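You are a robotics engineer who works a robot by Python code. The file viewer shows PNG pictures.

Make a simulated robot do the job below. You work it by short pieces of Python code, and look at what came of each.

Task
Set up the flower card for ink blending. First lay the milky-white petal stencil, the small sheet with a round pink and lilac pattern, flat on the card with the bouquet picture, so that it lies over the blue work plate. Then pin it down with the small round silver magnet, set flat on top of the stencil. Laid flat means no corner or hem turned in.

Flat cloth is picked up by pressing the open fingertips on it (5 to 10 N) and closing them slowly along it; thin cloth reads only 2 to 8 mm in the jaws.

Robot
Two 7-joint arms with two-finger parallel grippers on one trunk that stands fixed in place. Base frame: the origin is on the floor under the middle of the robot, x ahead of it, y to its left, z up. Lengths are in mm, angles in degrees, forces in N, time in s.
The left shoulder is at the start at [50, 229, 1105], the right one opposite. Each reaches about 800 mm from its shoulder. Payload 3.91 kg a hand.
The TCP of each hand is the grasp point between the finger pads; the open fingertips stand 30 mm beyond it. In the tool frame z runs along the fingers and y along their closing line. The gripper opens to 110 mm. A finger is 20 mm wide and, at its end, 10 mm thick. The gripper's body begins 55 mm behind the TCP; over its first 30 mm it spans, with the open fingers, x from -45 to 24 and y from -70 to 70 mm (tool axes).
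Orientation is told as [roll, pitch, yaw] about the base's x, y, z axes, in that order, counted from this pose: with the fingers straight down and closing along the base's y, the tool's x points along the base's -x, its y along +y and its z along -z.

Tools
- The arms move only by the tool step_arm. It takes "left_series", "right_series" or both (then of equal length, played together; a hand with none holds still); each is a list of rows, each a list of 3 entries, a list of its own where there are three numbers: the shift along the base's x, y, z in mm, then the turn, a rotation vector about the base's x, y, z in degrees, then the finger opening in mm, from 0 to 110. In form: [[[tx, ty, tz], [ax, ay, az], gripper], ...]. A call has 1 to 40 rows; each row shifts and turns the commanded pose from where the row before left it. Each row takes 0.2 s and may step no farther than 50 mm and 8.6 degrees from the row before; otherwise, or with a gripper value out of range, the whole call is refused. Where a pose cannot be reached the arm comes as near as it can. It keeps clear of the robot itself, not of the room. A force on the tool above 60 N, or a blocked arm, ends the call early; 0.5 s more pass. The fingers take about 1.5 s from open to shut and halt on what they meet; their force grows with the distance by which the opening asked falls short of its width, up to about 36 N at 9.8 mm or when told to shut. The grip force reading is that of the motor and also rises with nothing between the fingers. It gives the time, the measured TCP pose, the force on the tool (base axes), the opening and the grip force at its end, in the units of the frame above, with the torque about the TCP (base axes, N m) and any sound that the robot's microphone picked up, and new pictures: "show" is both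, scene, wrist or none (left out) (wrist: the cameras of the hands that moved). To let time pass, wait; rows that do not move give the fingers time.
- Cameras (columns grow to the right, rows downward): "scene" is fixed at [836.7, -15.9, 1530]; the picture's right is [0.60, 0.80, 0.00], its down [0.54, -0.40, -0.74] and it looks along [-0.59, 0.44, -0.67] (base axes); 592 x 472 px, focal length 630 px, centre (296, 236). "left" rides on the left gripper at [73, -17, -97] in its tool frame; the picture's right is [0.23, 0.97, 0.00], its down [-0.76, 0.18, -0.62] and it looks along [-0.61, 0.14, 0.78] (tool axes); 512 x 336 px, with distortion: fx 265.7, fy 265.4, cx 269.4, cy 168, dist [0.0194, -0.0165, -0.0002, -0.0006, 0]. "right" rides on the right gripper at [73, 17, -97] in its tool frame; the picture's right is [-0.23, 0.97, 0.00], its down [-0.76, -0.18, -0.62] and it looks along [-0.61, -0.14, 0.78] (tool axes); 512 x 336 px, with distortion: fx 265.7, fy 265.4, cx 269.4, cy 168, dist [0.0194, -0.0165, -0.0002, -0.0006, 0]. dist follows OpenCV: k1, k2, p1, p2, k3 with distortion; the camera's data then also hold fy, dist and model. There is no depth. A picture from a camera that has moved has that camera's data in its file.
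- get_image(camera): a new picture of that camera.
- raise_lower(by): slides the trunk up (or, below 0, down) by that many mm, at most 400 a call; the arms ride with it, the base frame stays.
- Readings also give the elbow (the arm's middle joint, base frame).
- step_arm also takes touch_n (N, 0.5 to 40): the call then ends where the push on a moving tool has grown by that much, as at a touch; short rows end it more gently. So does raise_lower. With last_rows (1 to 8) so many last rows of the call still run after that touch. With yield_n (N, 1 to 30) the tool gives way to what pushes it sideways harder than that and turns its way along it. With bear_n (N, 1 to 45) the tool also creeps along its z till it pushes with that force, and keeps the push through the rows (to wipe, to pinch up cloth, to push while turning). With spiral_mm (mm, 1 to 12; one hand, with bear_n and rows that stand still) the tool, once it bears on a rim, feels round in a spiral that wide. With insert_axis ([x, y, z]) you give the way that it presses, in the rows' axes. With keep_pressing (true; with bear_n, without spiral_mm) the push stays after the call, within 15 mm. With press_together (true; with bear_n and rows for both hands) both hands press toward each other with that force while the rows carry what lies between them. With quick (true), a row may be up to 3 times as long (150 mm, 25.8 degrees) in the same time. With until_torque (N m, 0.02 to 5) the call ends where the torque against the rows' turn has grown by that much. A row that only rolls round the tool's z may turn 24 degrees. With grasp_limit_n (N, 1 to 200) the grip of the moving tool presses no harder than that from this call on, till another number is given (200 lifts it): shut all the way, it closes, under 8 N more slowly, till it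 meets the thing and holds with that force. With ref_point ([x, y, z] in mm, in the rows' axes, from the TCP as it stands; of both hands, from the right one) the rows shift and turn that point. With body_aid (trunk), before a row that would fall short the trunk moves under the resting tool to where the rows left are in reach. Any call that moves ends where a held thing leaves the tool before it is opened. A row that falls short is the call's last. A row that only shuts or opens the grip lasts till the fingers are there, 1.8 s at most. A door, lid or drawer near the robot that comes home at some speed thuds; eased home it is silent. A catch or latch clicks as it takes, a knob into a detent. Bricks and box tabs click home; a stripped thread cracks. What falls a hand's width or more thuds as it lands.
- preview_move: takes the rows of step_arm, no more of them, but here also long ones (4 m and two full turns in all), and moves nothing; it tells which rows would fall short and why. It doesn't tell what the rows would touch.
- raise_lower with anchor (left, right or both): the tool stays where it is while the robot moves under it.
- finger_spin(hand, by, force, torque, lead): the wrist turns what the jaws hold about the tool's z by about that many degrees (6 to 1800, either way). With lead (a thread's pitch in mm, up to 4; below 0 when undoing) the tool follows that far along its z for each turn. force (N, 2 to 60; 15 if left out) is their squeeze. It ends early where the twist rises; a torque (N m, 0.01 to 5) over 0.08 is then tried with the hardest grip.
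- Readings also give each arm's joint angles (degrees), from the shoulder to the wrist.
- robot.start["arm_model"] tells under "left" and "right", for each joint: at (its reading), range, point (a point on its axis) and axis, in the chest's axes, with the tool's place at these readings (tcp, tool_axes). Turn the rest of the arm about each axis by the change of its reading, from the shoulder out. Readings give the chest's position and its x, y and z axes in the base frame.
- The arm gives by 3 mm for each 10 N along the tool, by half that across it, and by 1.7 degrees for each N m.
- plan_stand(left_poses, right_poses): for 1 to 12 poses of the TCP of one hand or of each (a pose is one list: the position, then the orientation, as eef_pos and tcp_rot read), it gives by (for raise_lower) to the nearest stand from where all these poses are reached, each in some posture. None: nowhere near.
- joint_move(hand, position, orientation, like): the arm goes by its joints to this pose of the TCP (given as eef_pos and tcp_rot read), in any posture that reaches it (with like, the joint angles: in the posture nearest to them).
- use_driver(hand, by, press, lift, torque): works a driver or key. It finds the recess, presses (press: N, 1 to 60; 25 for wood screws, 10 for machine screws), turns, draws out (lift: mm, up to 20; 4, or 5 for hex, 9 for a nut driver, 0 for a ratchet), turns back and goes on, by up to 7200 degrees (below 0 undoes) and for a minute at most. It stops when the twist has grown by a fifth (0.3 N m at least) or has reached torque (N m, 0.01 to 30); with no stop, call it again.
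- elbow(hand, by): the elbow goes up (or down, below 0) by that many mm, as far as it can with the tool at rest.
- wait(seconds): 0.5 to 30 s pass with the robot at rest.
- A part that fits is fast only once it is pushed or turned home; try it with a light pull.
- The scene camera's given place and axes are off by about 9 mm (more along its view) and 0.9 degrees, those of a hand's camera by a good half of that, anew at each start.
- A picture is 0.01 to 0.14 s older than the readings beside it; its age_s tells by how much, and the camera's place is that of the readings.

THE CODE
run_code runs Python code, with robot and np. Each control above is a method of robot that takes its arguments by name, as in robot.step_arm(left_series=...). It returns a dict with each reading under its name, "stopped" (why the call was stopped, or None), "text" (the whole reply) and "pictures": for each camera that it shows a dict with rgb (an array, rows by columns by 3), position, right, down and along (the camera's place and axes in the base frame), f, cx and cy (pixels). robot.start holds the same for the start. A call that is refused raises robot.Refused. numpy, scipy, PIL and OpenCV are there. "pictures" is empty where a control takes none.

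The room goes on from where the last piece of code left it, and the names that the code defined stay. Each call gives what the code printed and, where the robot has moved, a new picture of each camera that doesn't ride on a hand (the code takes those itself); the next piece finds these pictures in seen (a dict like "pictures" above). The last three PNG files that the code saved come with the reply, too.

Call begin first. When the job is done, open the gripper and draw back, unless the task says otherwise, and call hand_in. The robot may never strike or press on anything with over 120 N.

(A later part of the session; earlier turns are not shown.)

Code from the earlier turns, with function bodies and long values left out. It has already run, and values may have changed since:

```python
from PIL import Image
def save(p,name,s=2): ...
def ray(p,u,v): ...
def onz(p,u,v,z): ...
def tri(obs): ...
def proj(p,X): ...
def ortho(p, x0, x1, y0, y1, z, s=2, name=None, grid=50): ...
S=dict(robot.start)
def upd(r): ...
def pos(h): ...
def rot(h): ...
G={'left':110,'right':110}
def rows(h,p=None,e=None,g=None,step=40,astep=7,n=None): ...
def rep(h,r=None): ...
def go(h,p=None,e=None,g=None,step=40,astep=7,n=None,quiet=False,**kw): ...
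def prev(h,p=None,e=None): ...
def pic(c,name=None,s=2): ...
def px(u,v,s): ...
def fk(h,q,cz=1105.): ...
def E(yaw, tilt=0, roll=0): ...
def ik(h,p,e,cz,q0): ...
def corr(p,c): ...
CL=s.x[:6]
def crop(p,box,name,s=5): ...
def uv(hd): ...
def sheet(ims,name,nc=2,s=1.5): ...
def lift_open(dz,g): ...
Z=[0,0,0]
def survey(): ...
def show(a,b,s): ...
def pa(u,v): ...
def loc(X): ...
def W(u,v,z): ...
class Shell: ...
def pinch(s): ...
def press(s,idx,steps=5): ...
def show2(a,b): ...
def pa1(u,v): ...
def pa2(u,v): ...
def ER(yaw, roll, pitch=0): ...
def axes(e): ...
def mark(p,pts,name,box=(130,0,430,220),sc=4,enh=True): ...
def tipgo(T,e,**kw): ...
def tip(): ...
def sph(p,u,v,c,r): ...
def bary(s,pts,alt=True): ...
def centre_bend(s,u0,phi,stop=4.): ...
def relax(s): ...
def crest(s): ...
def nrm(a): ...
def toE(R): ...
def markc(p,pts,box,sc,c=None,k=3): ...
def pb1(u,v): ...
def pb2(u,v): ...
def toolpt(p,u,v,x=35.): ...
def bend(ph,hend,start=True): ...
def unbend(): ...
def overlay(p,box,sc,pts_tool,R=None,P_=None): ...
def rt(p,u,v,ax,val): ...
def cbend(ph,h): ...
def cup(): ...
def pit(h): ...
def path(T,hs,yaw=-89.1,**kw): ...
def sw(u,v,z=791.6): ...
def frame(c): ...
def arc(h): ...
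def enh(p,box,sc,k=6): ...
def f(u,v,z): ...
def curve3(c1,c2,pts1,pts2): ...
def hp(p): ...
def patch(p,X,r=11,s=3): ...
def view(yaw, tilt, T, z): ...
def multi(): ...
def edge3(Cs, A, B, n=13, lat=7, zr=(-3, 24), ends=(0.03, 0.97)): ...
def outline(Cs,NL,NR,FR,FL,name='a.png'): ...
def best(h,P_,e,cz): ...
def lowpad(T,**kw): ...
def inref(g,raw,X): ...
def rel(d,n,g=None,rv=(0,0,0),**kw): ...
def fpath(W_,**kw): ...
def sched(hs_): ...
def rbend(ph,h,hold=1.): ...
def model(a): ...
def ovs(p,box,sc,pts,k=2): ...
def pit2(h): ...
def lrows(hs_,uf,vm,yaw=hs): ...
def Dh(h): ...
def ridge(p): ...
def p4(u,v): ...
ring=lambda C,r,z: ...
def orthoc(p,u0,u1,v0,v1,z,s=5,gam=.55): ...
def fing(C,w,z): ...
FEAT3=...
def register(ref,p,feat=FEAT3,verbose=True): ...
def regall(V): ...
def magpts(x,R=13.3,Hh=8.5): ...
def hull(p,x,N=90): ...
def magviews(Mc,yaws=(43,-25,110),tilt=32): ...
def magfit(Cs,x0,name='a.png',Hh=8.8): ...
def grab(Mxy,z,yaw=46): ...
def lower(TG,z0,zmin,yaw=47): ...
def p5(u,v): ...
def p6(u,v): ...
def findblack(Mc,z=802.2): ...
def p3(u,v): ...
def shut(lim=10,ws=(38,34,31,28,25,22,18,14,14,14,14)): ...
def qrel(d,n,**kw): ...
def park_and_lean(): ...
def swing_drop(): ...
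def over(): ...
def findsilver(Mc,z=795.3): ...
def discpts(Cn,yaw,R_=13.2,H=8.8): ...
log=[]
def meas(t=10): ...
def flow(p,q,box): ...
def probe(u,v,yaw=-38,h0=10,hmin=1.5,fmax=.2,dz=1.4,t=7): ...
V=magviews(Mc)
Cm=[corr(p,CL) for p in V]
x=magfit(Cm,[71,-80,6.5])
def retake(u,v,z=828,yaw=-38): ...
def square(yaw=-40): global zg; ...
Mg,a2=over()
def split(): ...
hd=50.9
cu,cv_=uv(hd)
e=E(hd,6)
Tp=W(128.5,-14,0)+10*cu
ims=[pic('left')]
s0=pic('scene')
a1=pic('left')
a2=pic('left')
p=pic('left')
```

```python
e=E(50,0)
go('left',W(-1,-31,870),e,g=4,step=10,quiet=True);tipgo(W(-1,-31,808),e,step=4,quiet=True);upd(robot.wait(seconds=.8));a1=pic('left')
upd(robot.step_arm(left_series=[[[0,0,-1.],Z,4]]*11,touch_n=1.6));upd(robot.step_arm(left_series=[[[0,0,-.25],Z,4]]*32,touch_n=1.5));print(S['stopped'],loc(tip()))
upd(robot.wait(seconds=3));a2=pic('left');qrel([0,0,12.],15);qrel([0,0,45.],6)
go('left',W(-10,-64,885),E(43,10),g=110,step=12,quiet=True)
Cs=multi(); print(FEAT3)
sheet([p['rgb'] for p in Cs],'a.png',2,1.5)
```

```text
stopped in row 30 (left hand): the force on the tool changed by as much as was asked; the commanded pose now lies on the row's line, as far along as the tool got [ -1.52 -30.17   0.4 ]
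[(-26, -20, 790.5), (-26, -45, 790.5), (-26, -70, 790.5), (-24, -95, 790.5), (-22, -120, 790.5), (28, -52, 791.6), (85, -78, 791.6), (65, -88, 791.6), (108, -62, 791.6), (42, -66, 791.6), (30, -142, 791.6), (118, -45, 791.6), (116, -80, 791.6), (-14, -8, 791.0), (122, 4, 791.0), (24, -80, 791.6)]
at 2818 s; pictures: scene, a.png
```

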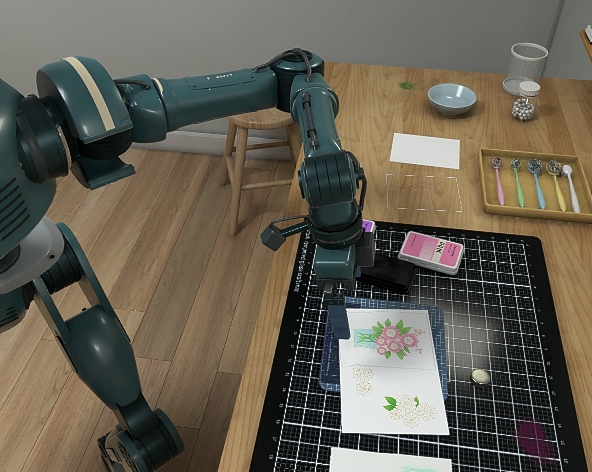

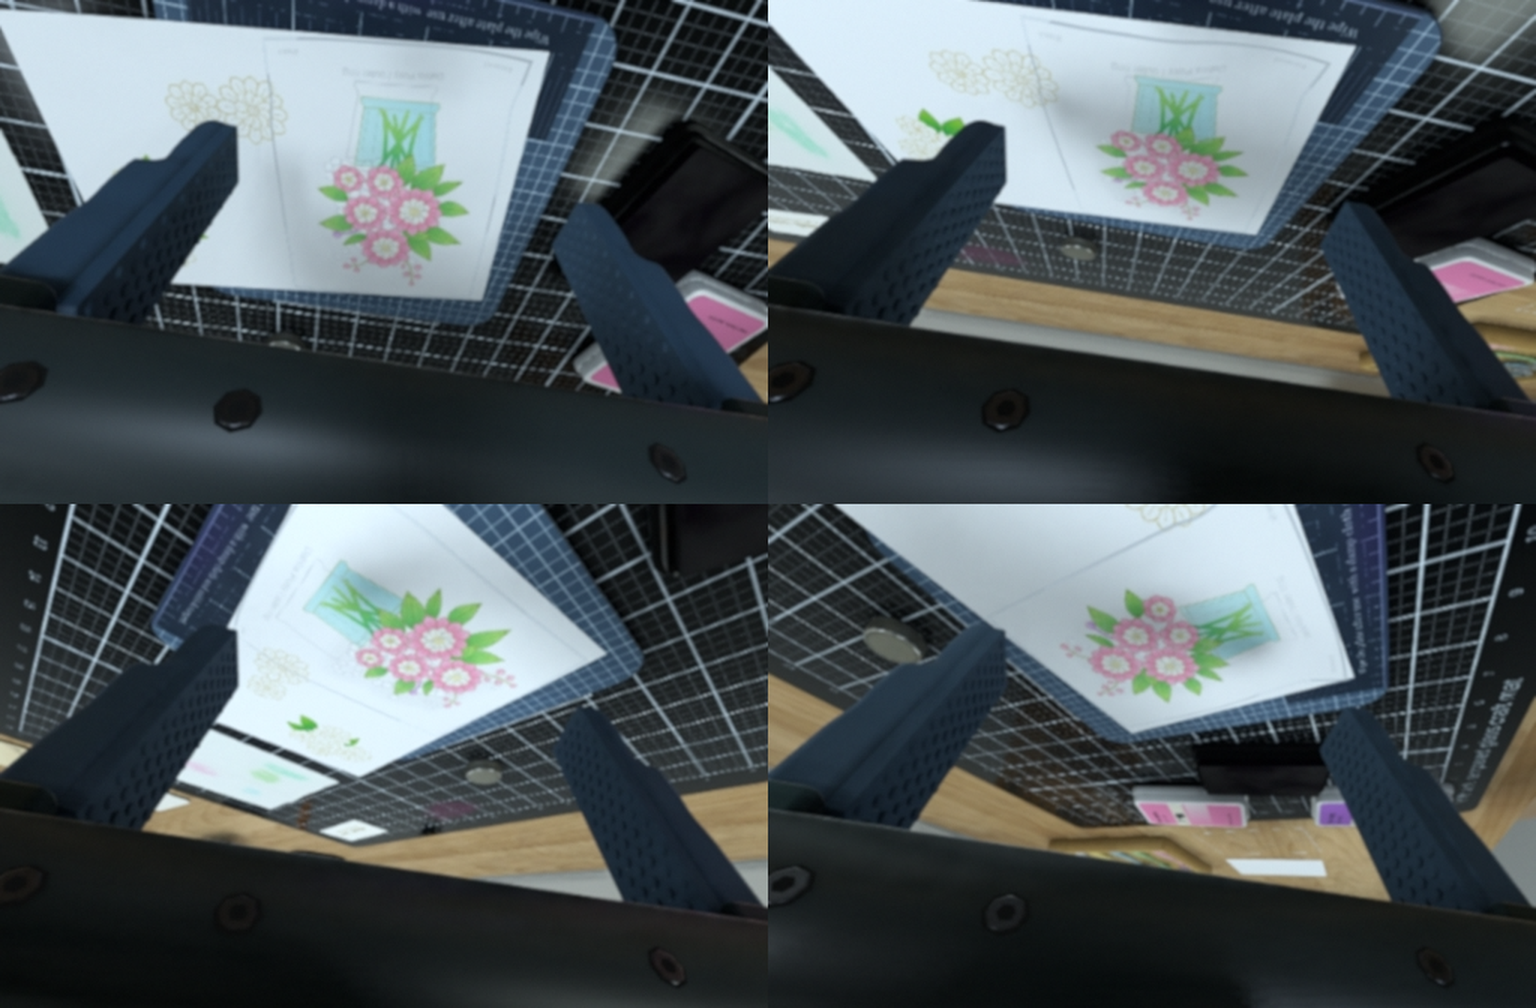

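```python
FEAT4=[(-31,-25,790.5),(-28,-50,790.5),(-27,-72,790.5),(-26,-95,790.5),(-24,-120,790.5),(-23,-15,791.3),(113,6,791.3),(75,-25,791.6),(55,-27,791.6),(42,-35,791.6),(88,-36,791.6),(104,-38,791.6),(104,-73,791.6),(80,-88,791.6),(60,-92,791.6),(50,-67,791.6),(62,-48,791.6),(88,-58,791.6),(22,-66,791.6),(30,-135,791.6),(34,-153,791.6)]
def regall(V,feat=None):
    c0=corr(V[0],CL);return [c0]+[register(c0,corr(p,CL),FEAT4) for p in V[1:] if p is not None]
Cr=regall(Cs)
Image.fromarray(orthoc(Cr[0],-40,160,-145,25,792.5,5,1.3)).save('b.png')
Es=outline(Cr,(-16,-20),(-2,-125),(131,-106),(116,-1))
```

```text
reg 14 [-1.55 -0.12  0.2  -0.15  0.1   0.11] 0.09 0.43
reg 13 [-0.47 -3.44 -0.28 -0.54 -0.03 -0.02] 0.11 0.31
reg 15 [-2.34 -0.39  1.53 -0.14  0.2   0.13] 0.17 0.44
front [-20. -24.] [  -2. -122.] z [5.0, 4.5, 5.0, 4.5, 5.0, 5.5, 7.5, 7.5, 7.5, 7.0, 6.0, 4.5, 2.0]
right [   2. -123.] [ 127. -105.] z [6.5, 6.0, 7.0, 6.0, 6.0, 5.0, 4.5, 4.0, 3.5, 3.0, 2.0, 1.5, 0.0]
left [-12. -21.] [112.  -1.] z [2.5, 1.5, 1.5, 1.5, 2.0, 3.0, 3.0, 2.5, 2.5, 1.5, 1.0, 0.5, -1.0]
far [123.  -3.] [ 137. -102.] z [20.5, 20.5, 20.5, 20.0, 19.0, 19.0, 18.0, 18.0, 17.0, 16.5, 16.5, 15.0, 14.0]
at 2818 s; pictures: b.png, a.png
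```

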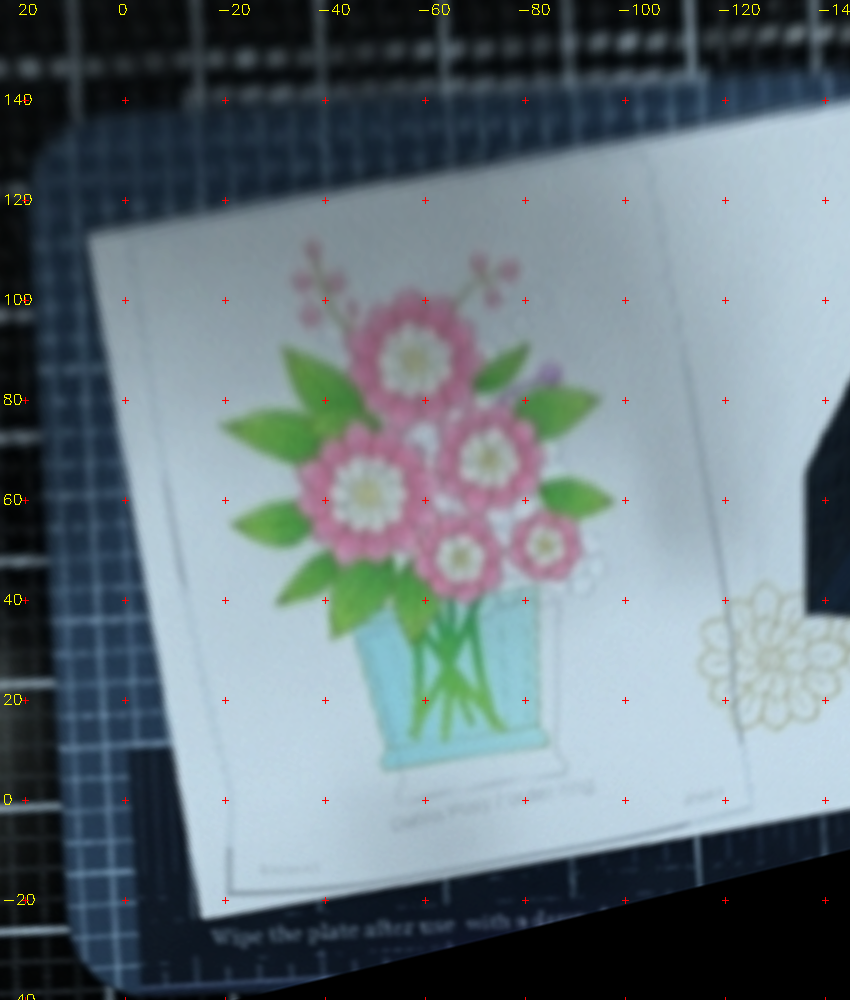

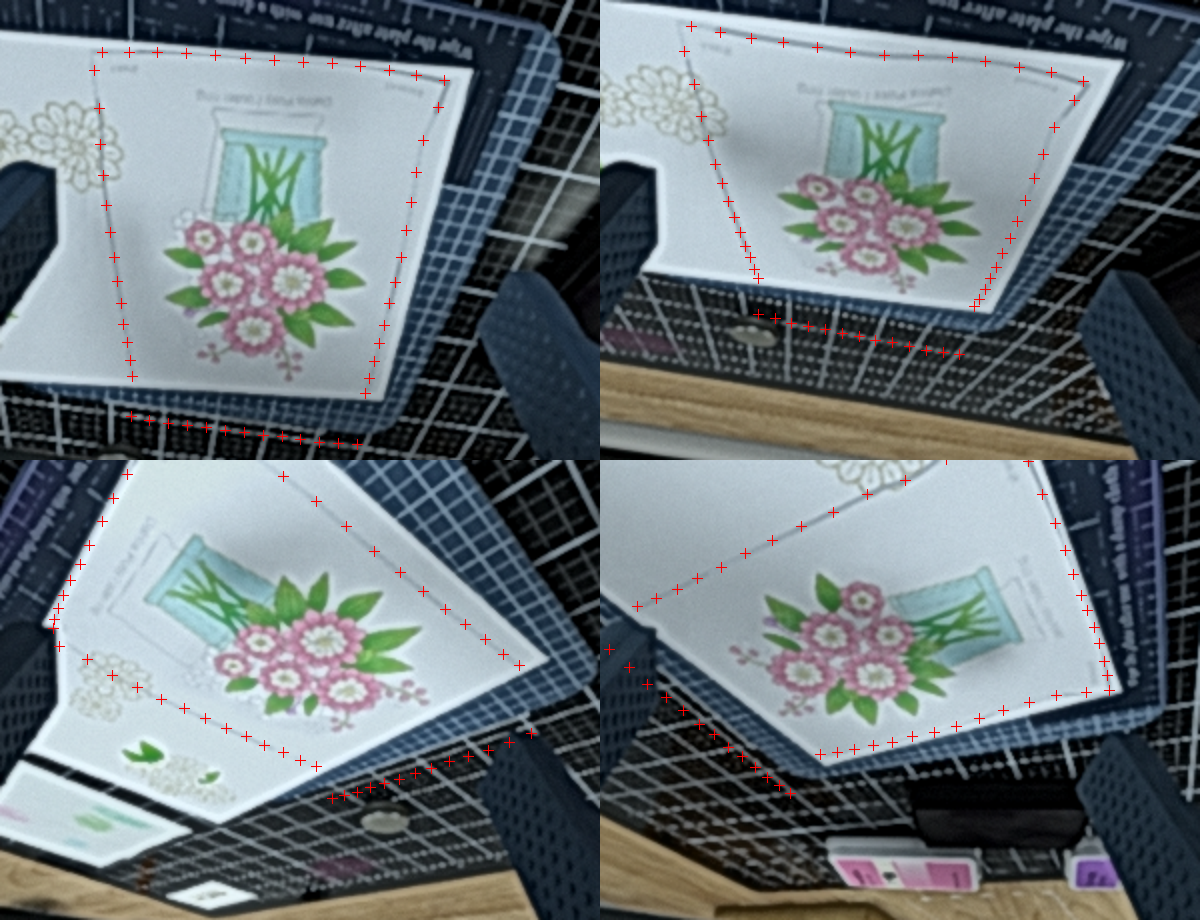

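```python
print(robot.preview_move(left_series=rows('left',Mg*[1,1,0]+[0,0,820],E(-40,0)))['text'][:160])
go('left',W(120,-100,885),E(0,0),g=42,step=14,astep=6,quiet=True)
zg,a1,a2=grab(Mg[:2],820.5,yaw=-40);print('zg',zg)
go('left',W(22,-85,865),E(-38,0),step=12,quiet=True)
ims=probe(22,-85,h0=11.5,fmax=.17,dz=.8,t=9)
sheet([markc(p,[],(110,0,450,230),2,None,2) for p in ([a1,a2]+ims[-1:])],'a.png',3,.9)
```

```text
every row is in reach
left t 2833.1 pos [573.8, 514.0, 819.6] rot [-0.5, 0.0, -40.0] F [0.2, -0.2, 0.1] T [0.03, -0.01, 0.01] w 26.1 ff 8.4 stop None
left t 2834.8 pos [574.1, 513.9, 827.3] rot [-0.5, -0.1, -40.0] F [-0.8, 0.4, 0.1] T [0.02, 0.0, -0.02] w 26.1 ff 7.7 stop None
left t 2836.6 pos [574.6, 513.5, 864.8] rot [-0.5, -0.1, -40.0] F [-0.2, 0.1, -0.3] T [0.02, 0.0, 0.01] w 26.1 ff 8.0 stop None
zg 819.9
[ 21.7 -85.4  56.7] h 23.3 [ 0.02 -0.01 -0.3 ]
[ 20.2 -83.5  43.6] h 10.2 [ 0.   -0.03 -0.14]
[ 20.2 -83.5  43.6] h 10.2 [ 0.08  0.   -0.04]
at 2876 s; pictures: scene, a.png
```

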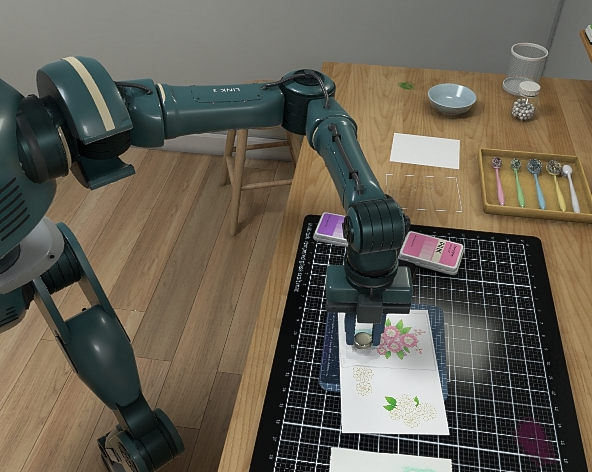

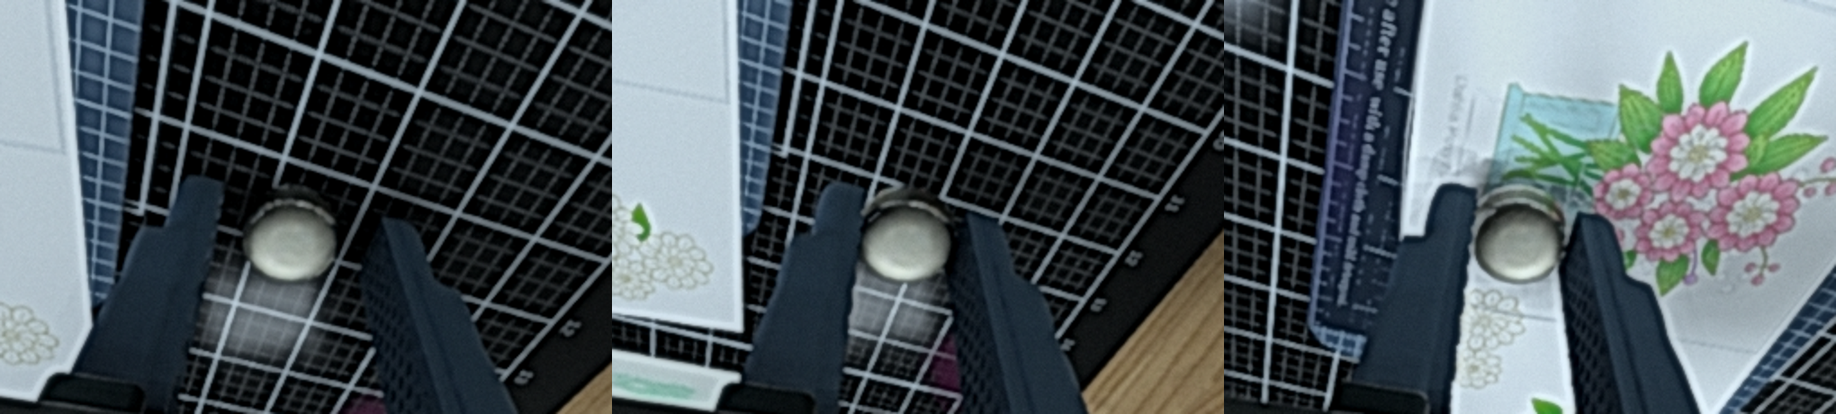

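```python
ims=[pic('left')];s0=pic('scene')
upd(robot.step_arm(left_series=[[Z,Z,w] for w in (18,22,26,30,30)]));G['left']=30;rep('left');ims.append(pic('left'))
for t in (.5,1.5,5,10):
    upd(robot.wait(seconds=t));ims.append(pic('left'))
print(flow(s0,pic('scene'),(375,384,447,428)))
sheet([markc(p,[],(190,40,370,200),3,None,0) for p in ims],'a.png',3,1)
```

```text
left t 2877.4 pos [432.9, 414.6, 835.2] rot [0.1, -0.1, -38.0] F [-0.2, 0.4, -0.6] T [-0.01, -0.03, 0.01] w 29.7 ff 0.0 stop None
[-0.02  0.49]
at 2894 s; pictures: scene, a.png
```

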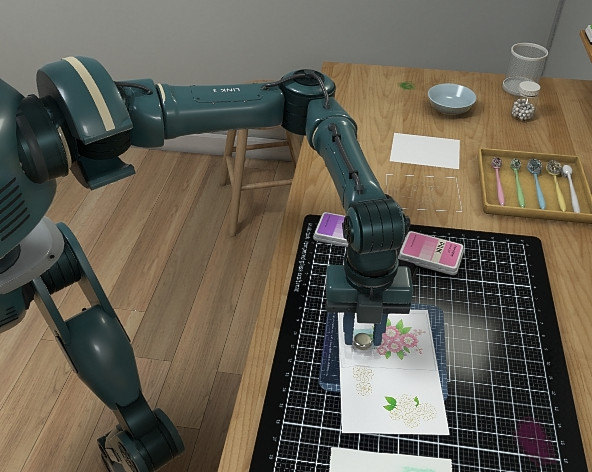

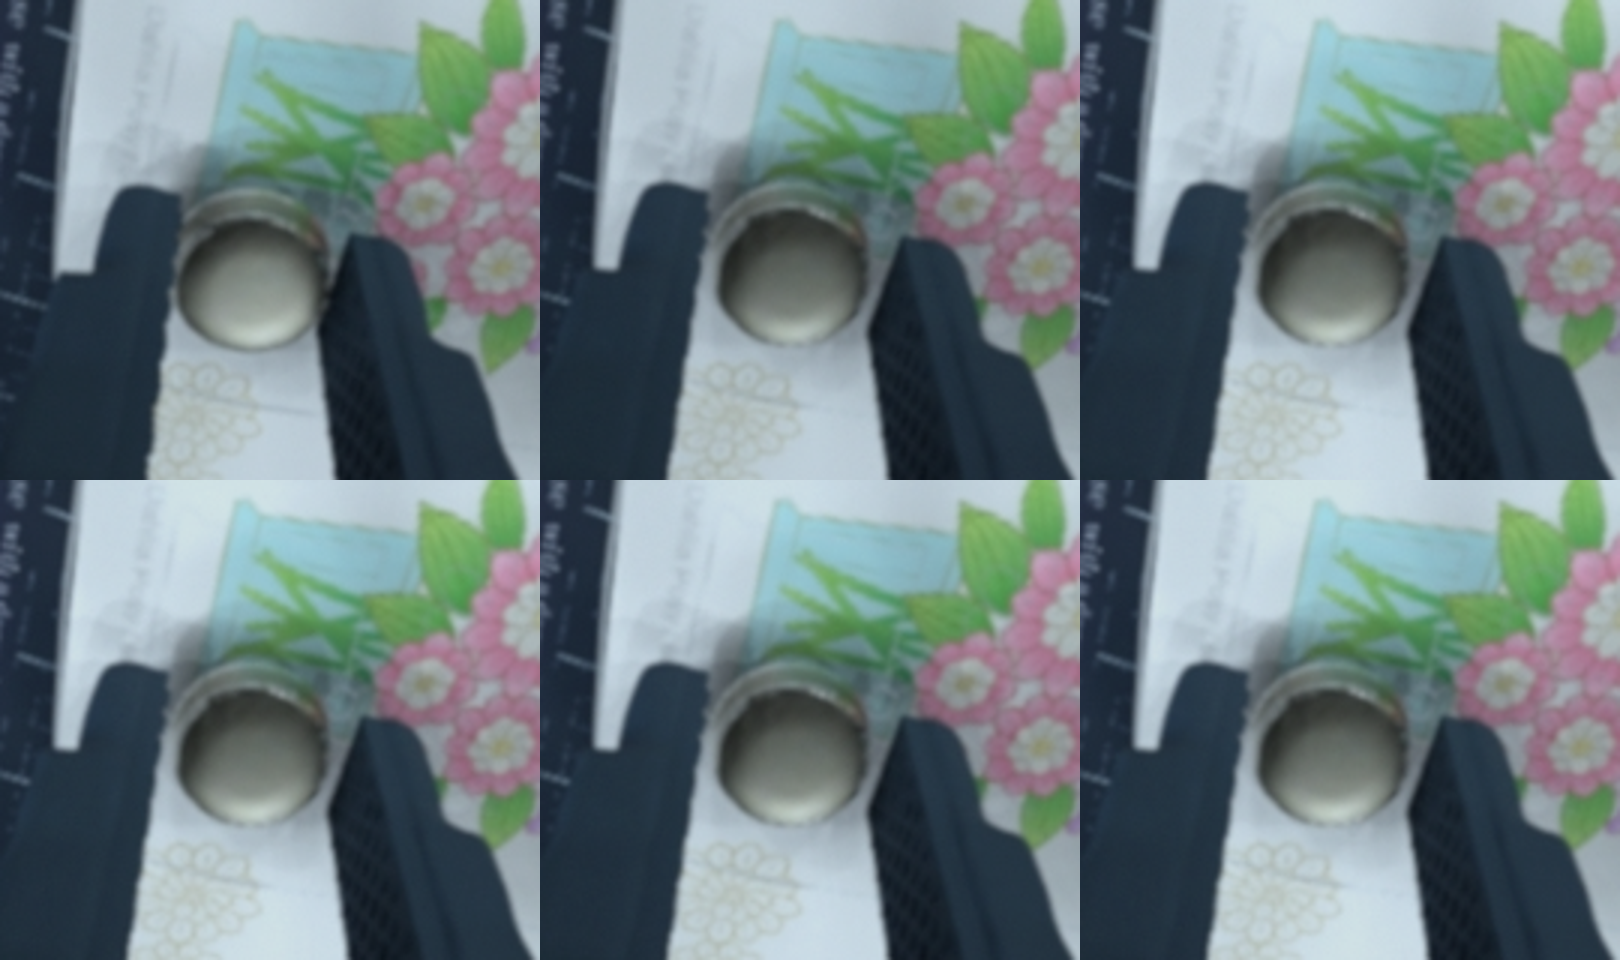

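```python
def measure(u,v,h):
    global V,Cm,x
    upd(robot.step_arm(left_series=[[[0,0,.5],Z,w] for w in (33,36,39,42,42)]));G['left']=42
    qrel([0,0,12.],8);upd(robot.wait(seconds=1));a1=pic('left');qrel([0,0,36.],8)
    go('left',W(u-5,v,890),E(20,5),step=10,astep=6,quiet=True)
    V=magviews(W(u,v,791.6+h+4.4))
    Cm=[corr(p,CL) for p in V]
    x=magfit(Cm,[u,v,h+4.4]);print(x.round(1));print(flow(s0,pic('scene'),(375,384,447,428)))
    sheet([p['rgb'] for p in V]+[a1['rgb']],'b.png',2,1.5)
measure(21,-85,8)
```

```text
-32.63 [ 21.7 -83.4  13.3  -1.7   7.9  13.2]
-32.61 [ 21.4 -83.2  13.1  -1.5   7.8  13.2]
-32.63 [ 21.7 -83.2  13.3  -1.6   6.8  13.2]
-32.62 [ 21.5 -83.4  13.3  -1.5   7.9  13.2]
-32.63 [ 22.  -83.2  13.1  -1.7   7.   13.2]
[ 21.7 -83.4  13.3  -1.7   7.9  13.2   1.    0.6   1.8   1.6   1.8  -1. ]
[-0.01  0.48]
at 2923 s; pictures: scene, a.png, b.png
```

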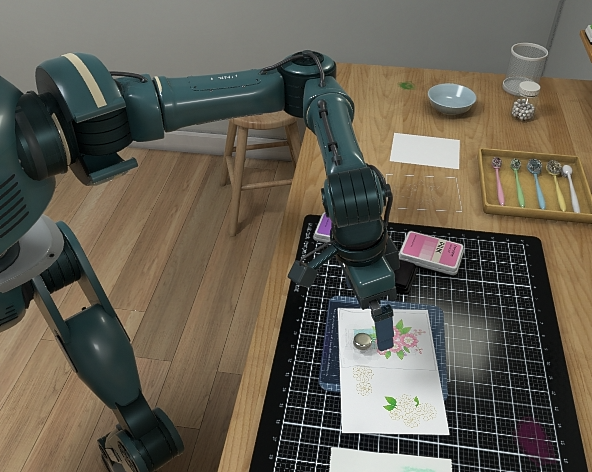

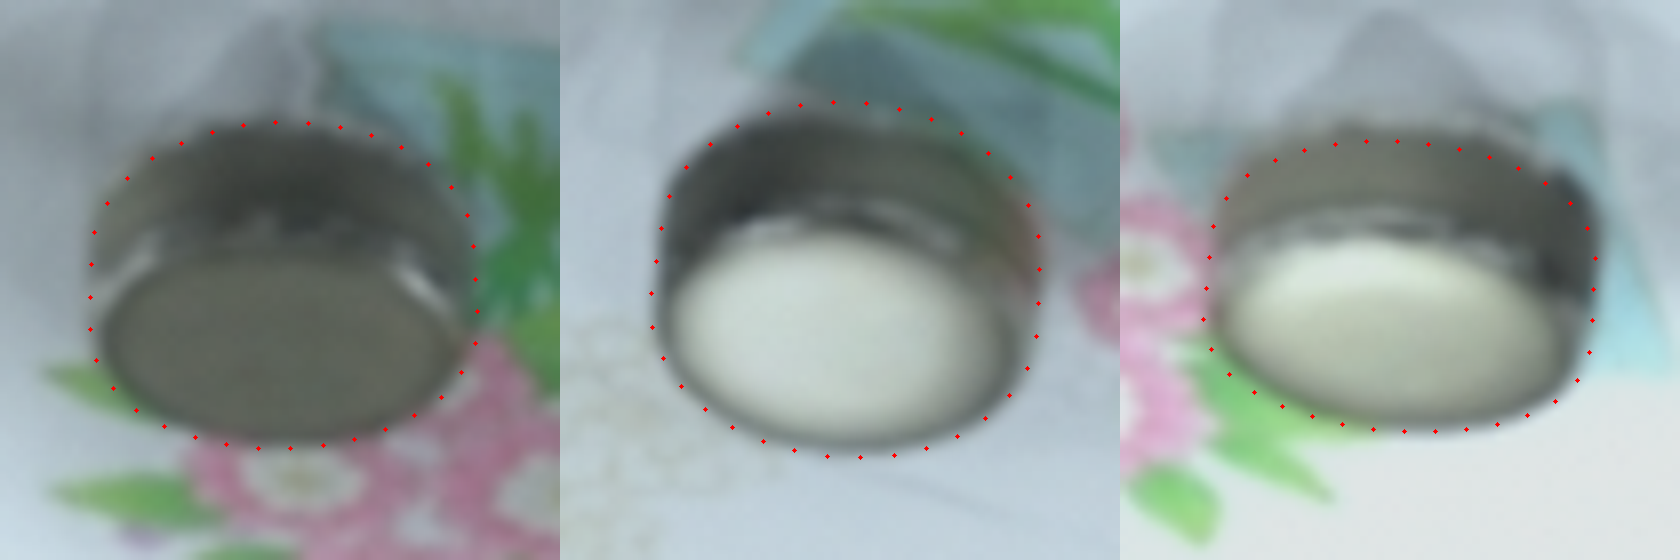

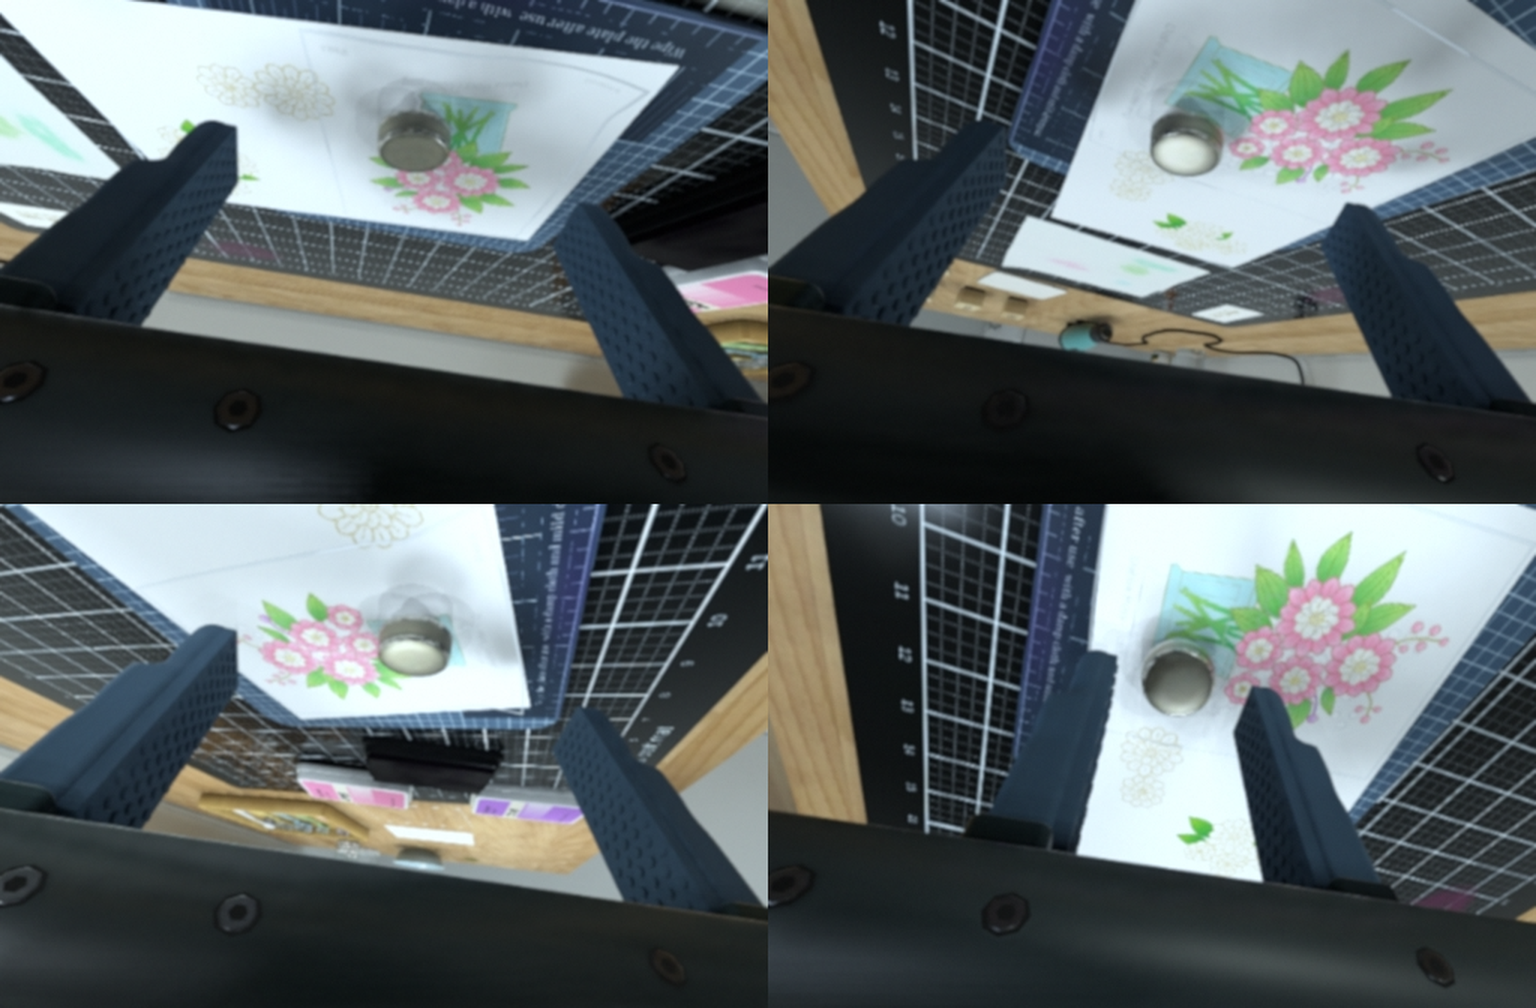

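```python
a1,a2=retake(21.6,-83.6,z=835)
sheet([markc(p,[],(190,40,370,200),3,None,0) for p in (a1,a2,pic('left'))],'b.png',3,1)
a3,a4=square()
sheet([markc(p,[],(190,40,370,200),3,None,0) for p in (a3,a4)],'a.png',2,1)
```

```text
[ 21.28 -84.48  44.5 ]
1295 [387.37 333.75 795.3 ]
[ -68.2 -111.7    3.7] [ -71.73 -108.48   30.1 ]
zg 820.8 26.0
at 2962 s; pictures: scene, b.png, a.png
```

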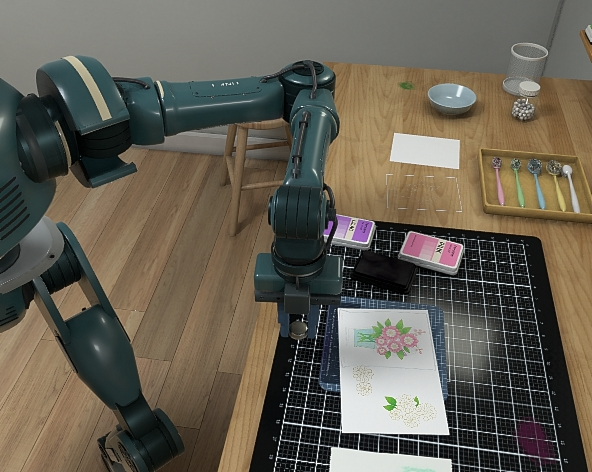

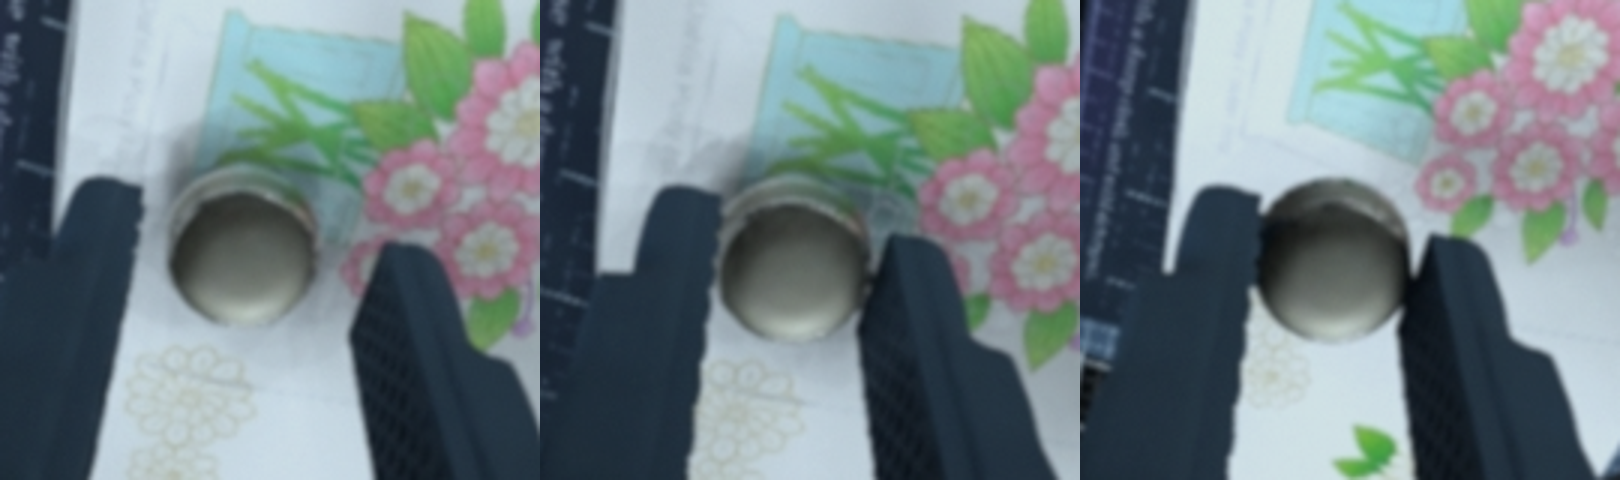

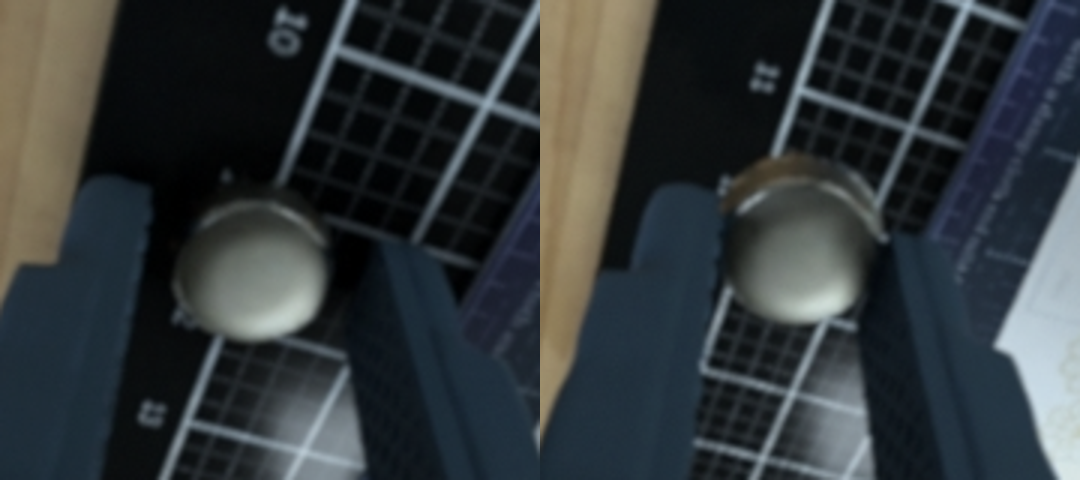

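```python
go('left',W(25.6,-94.8,865),E(-38,0),step=12,quiet=True)
ims=probe(25.6,-94.8,h0=11,fmax=1.2,hmin=5.9,dz=1.,t=7)
sheet([markc(p,[],(110,0,450,230),2,None,2) for p in ims[-6:]],'a.png',3,.9)
```

```text
[ 26.7 -94.3  56.1] h 21.8 [ 0.01 -0.03 -0.31]
[ 25.2 -95.4  46.5] h 12.2 [ 0.08  0.   -0.21]
[ 24.7 -95.8  45.8] h 11.5 [ 0.01 -0.02 -0.22]
[ 24.8 -94.3  42.3] h 8.0 [-0.02  0.17 -0.06]
[ 24.  -94.8  40.7] h 6.4 [0.   0.12 0.09]
[ 24.3 -96.4  41.7] h 7.4 [0.08 0.   0.22]
[ 23.5 -95.6  39.6] h 5.3 [-0.03  0.13  0.55]
at 3027 s; pictures: scene, a.png
```

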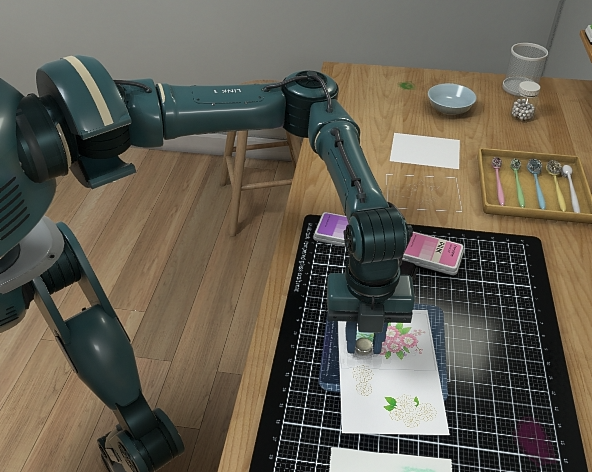

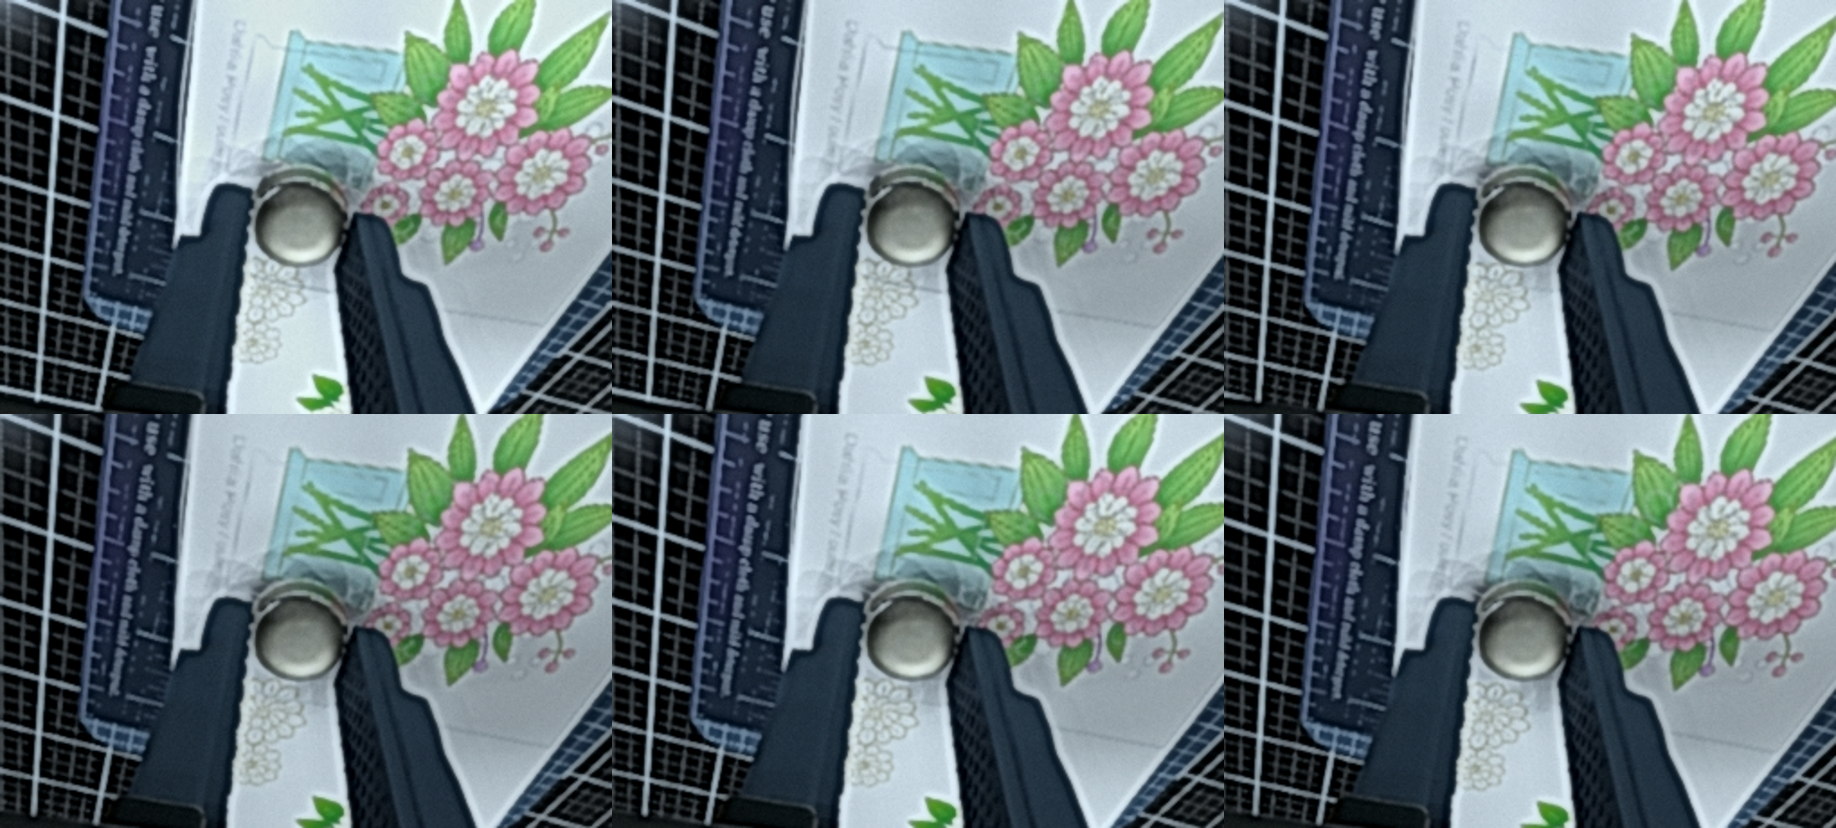

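```python
for k in range(6):
    qrel([0,0,.6],4);meas(8)
    if log[-1][3]<.05: break
b=pic('scene');Image.fromarray(markc(b,[],(320,290,460,400),8,None,3)).save('b.png')
```

```text
[ 24.8 -95.5  40.3] h 6.0 [-0.2   0.06  0.45]
[ 24.8 -95.5  40.3] h 6.0 [-0.03  0.05  0.49]
[ 24.8 -95.5  40.4] h 6.1 [-0.02  0.02  0.44]
[ 22.6 -94.5  40.6] h 6.3 [ 0.   -0.02  0.19]
[ 24.  -95.6  41.2] h 6.9 [0.02 0.   0.12]
[ 24.  -95.6  41.2] h 6.9 [-0.01  0.    0.03]
at 3081 s; pictures: scene, b.png
```

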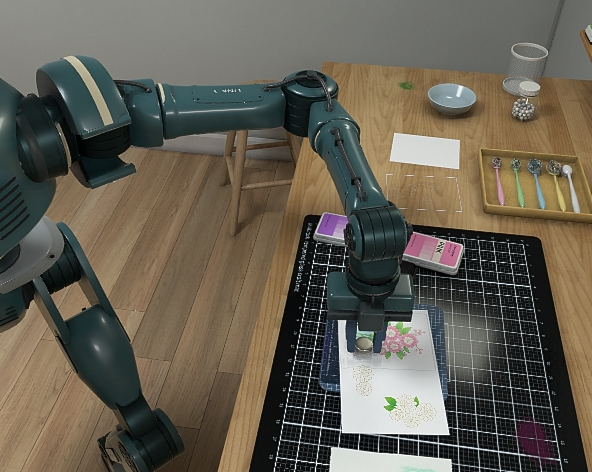

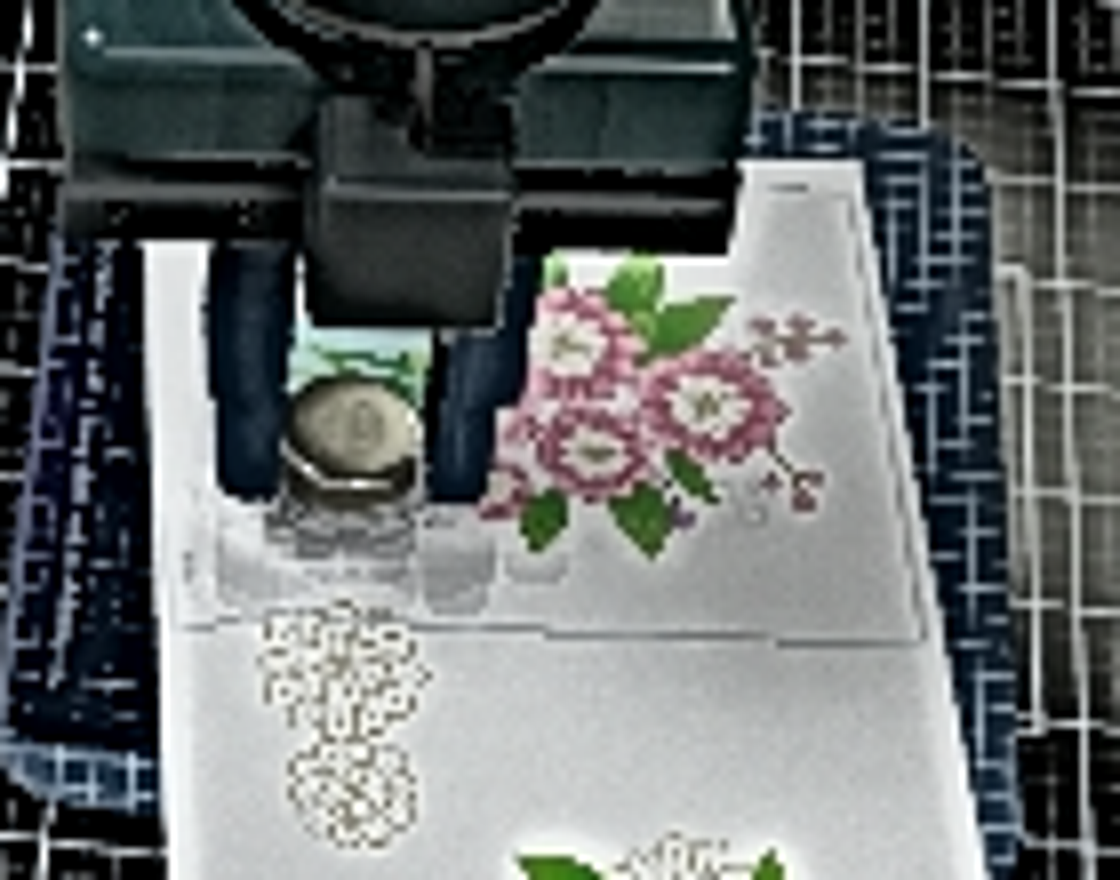

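```python
ims=[pic('left')];s0=pic('scene')
upd(robot.step_arm(left_series=[[Z,Z,w] for w in (18,22,26,30,30)]));G['left']=30;rep('left');ims.append(pic('left'))
upd(robot.wait(seconds=8));ims.append(pic('left'))
sheet([markc(p,[],(190,40,370,200),3,None,0) for p in ims],'c.png',3,1)
measure(24.5,-92.5,7.3)
```

```text
left t 3082.1 pos [444.0, 408.3, 832.8] rot [0.0, 0.0, -38.2] F [0.7, -0.2, -1.0] T [0.03, -0.01, 0.02] w 30.1 ff 0.0 stop None
-33.91 [ 23.8 -89.6  14.2   0.1   2.8  13.2]
-19.5 [ 25.2 -94.8   9.1   1.    8.9  13.8]
-19.59 [ 25.2 -94.6   8.6  -2.2  10.5  13.7]
-16.77 [ 24.3 -92.4  12.2   1.1   9.5  13.2]
-33.9 [ 23.9 -89.9  13.9  -0.    3.   13.3]
[ 23.8 -89.6  14.2   0.1   2.8  13.2   1.1  -0.5   2.1   1.5   1.6   0.4]
[-0.    0.46]
at 3118 s; pictures: scene, c.png, a.png, b.png
```

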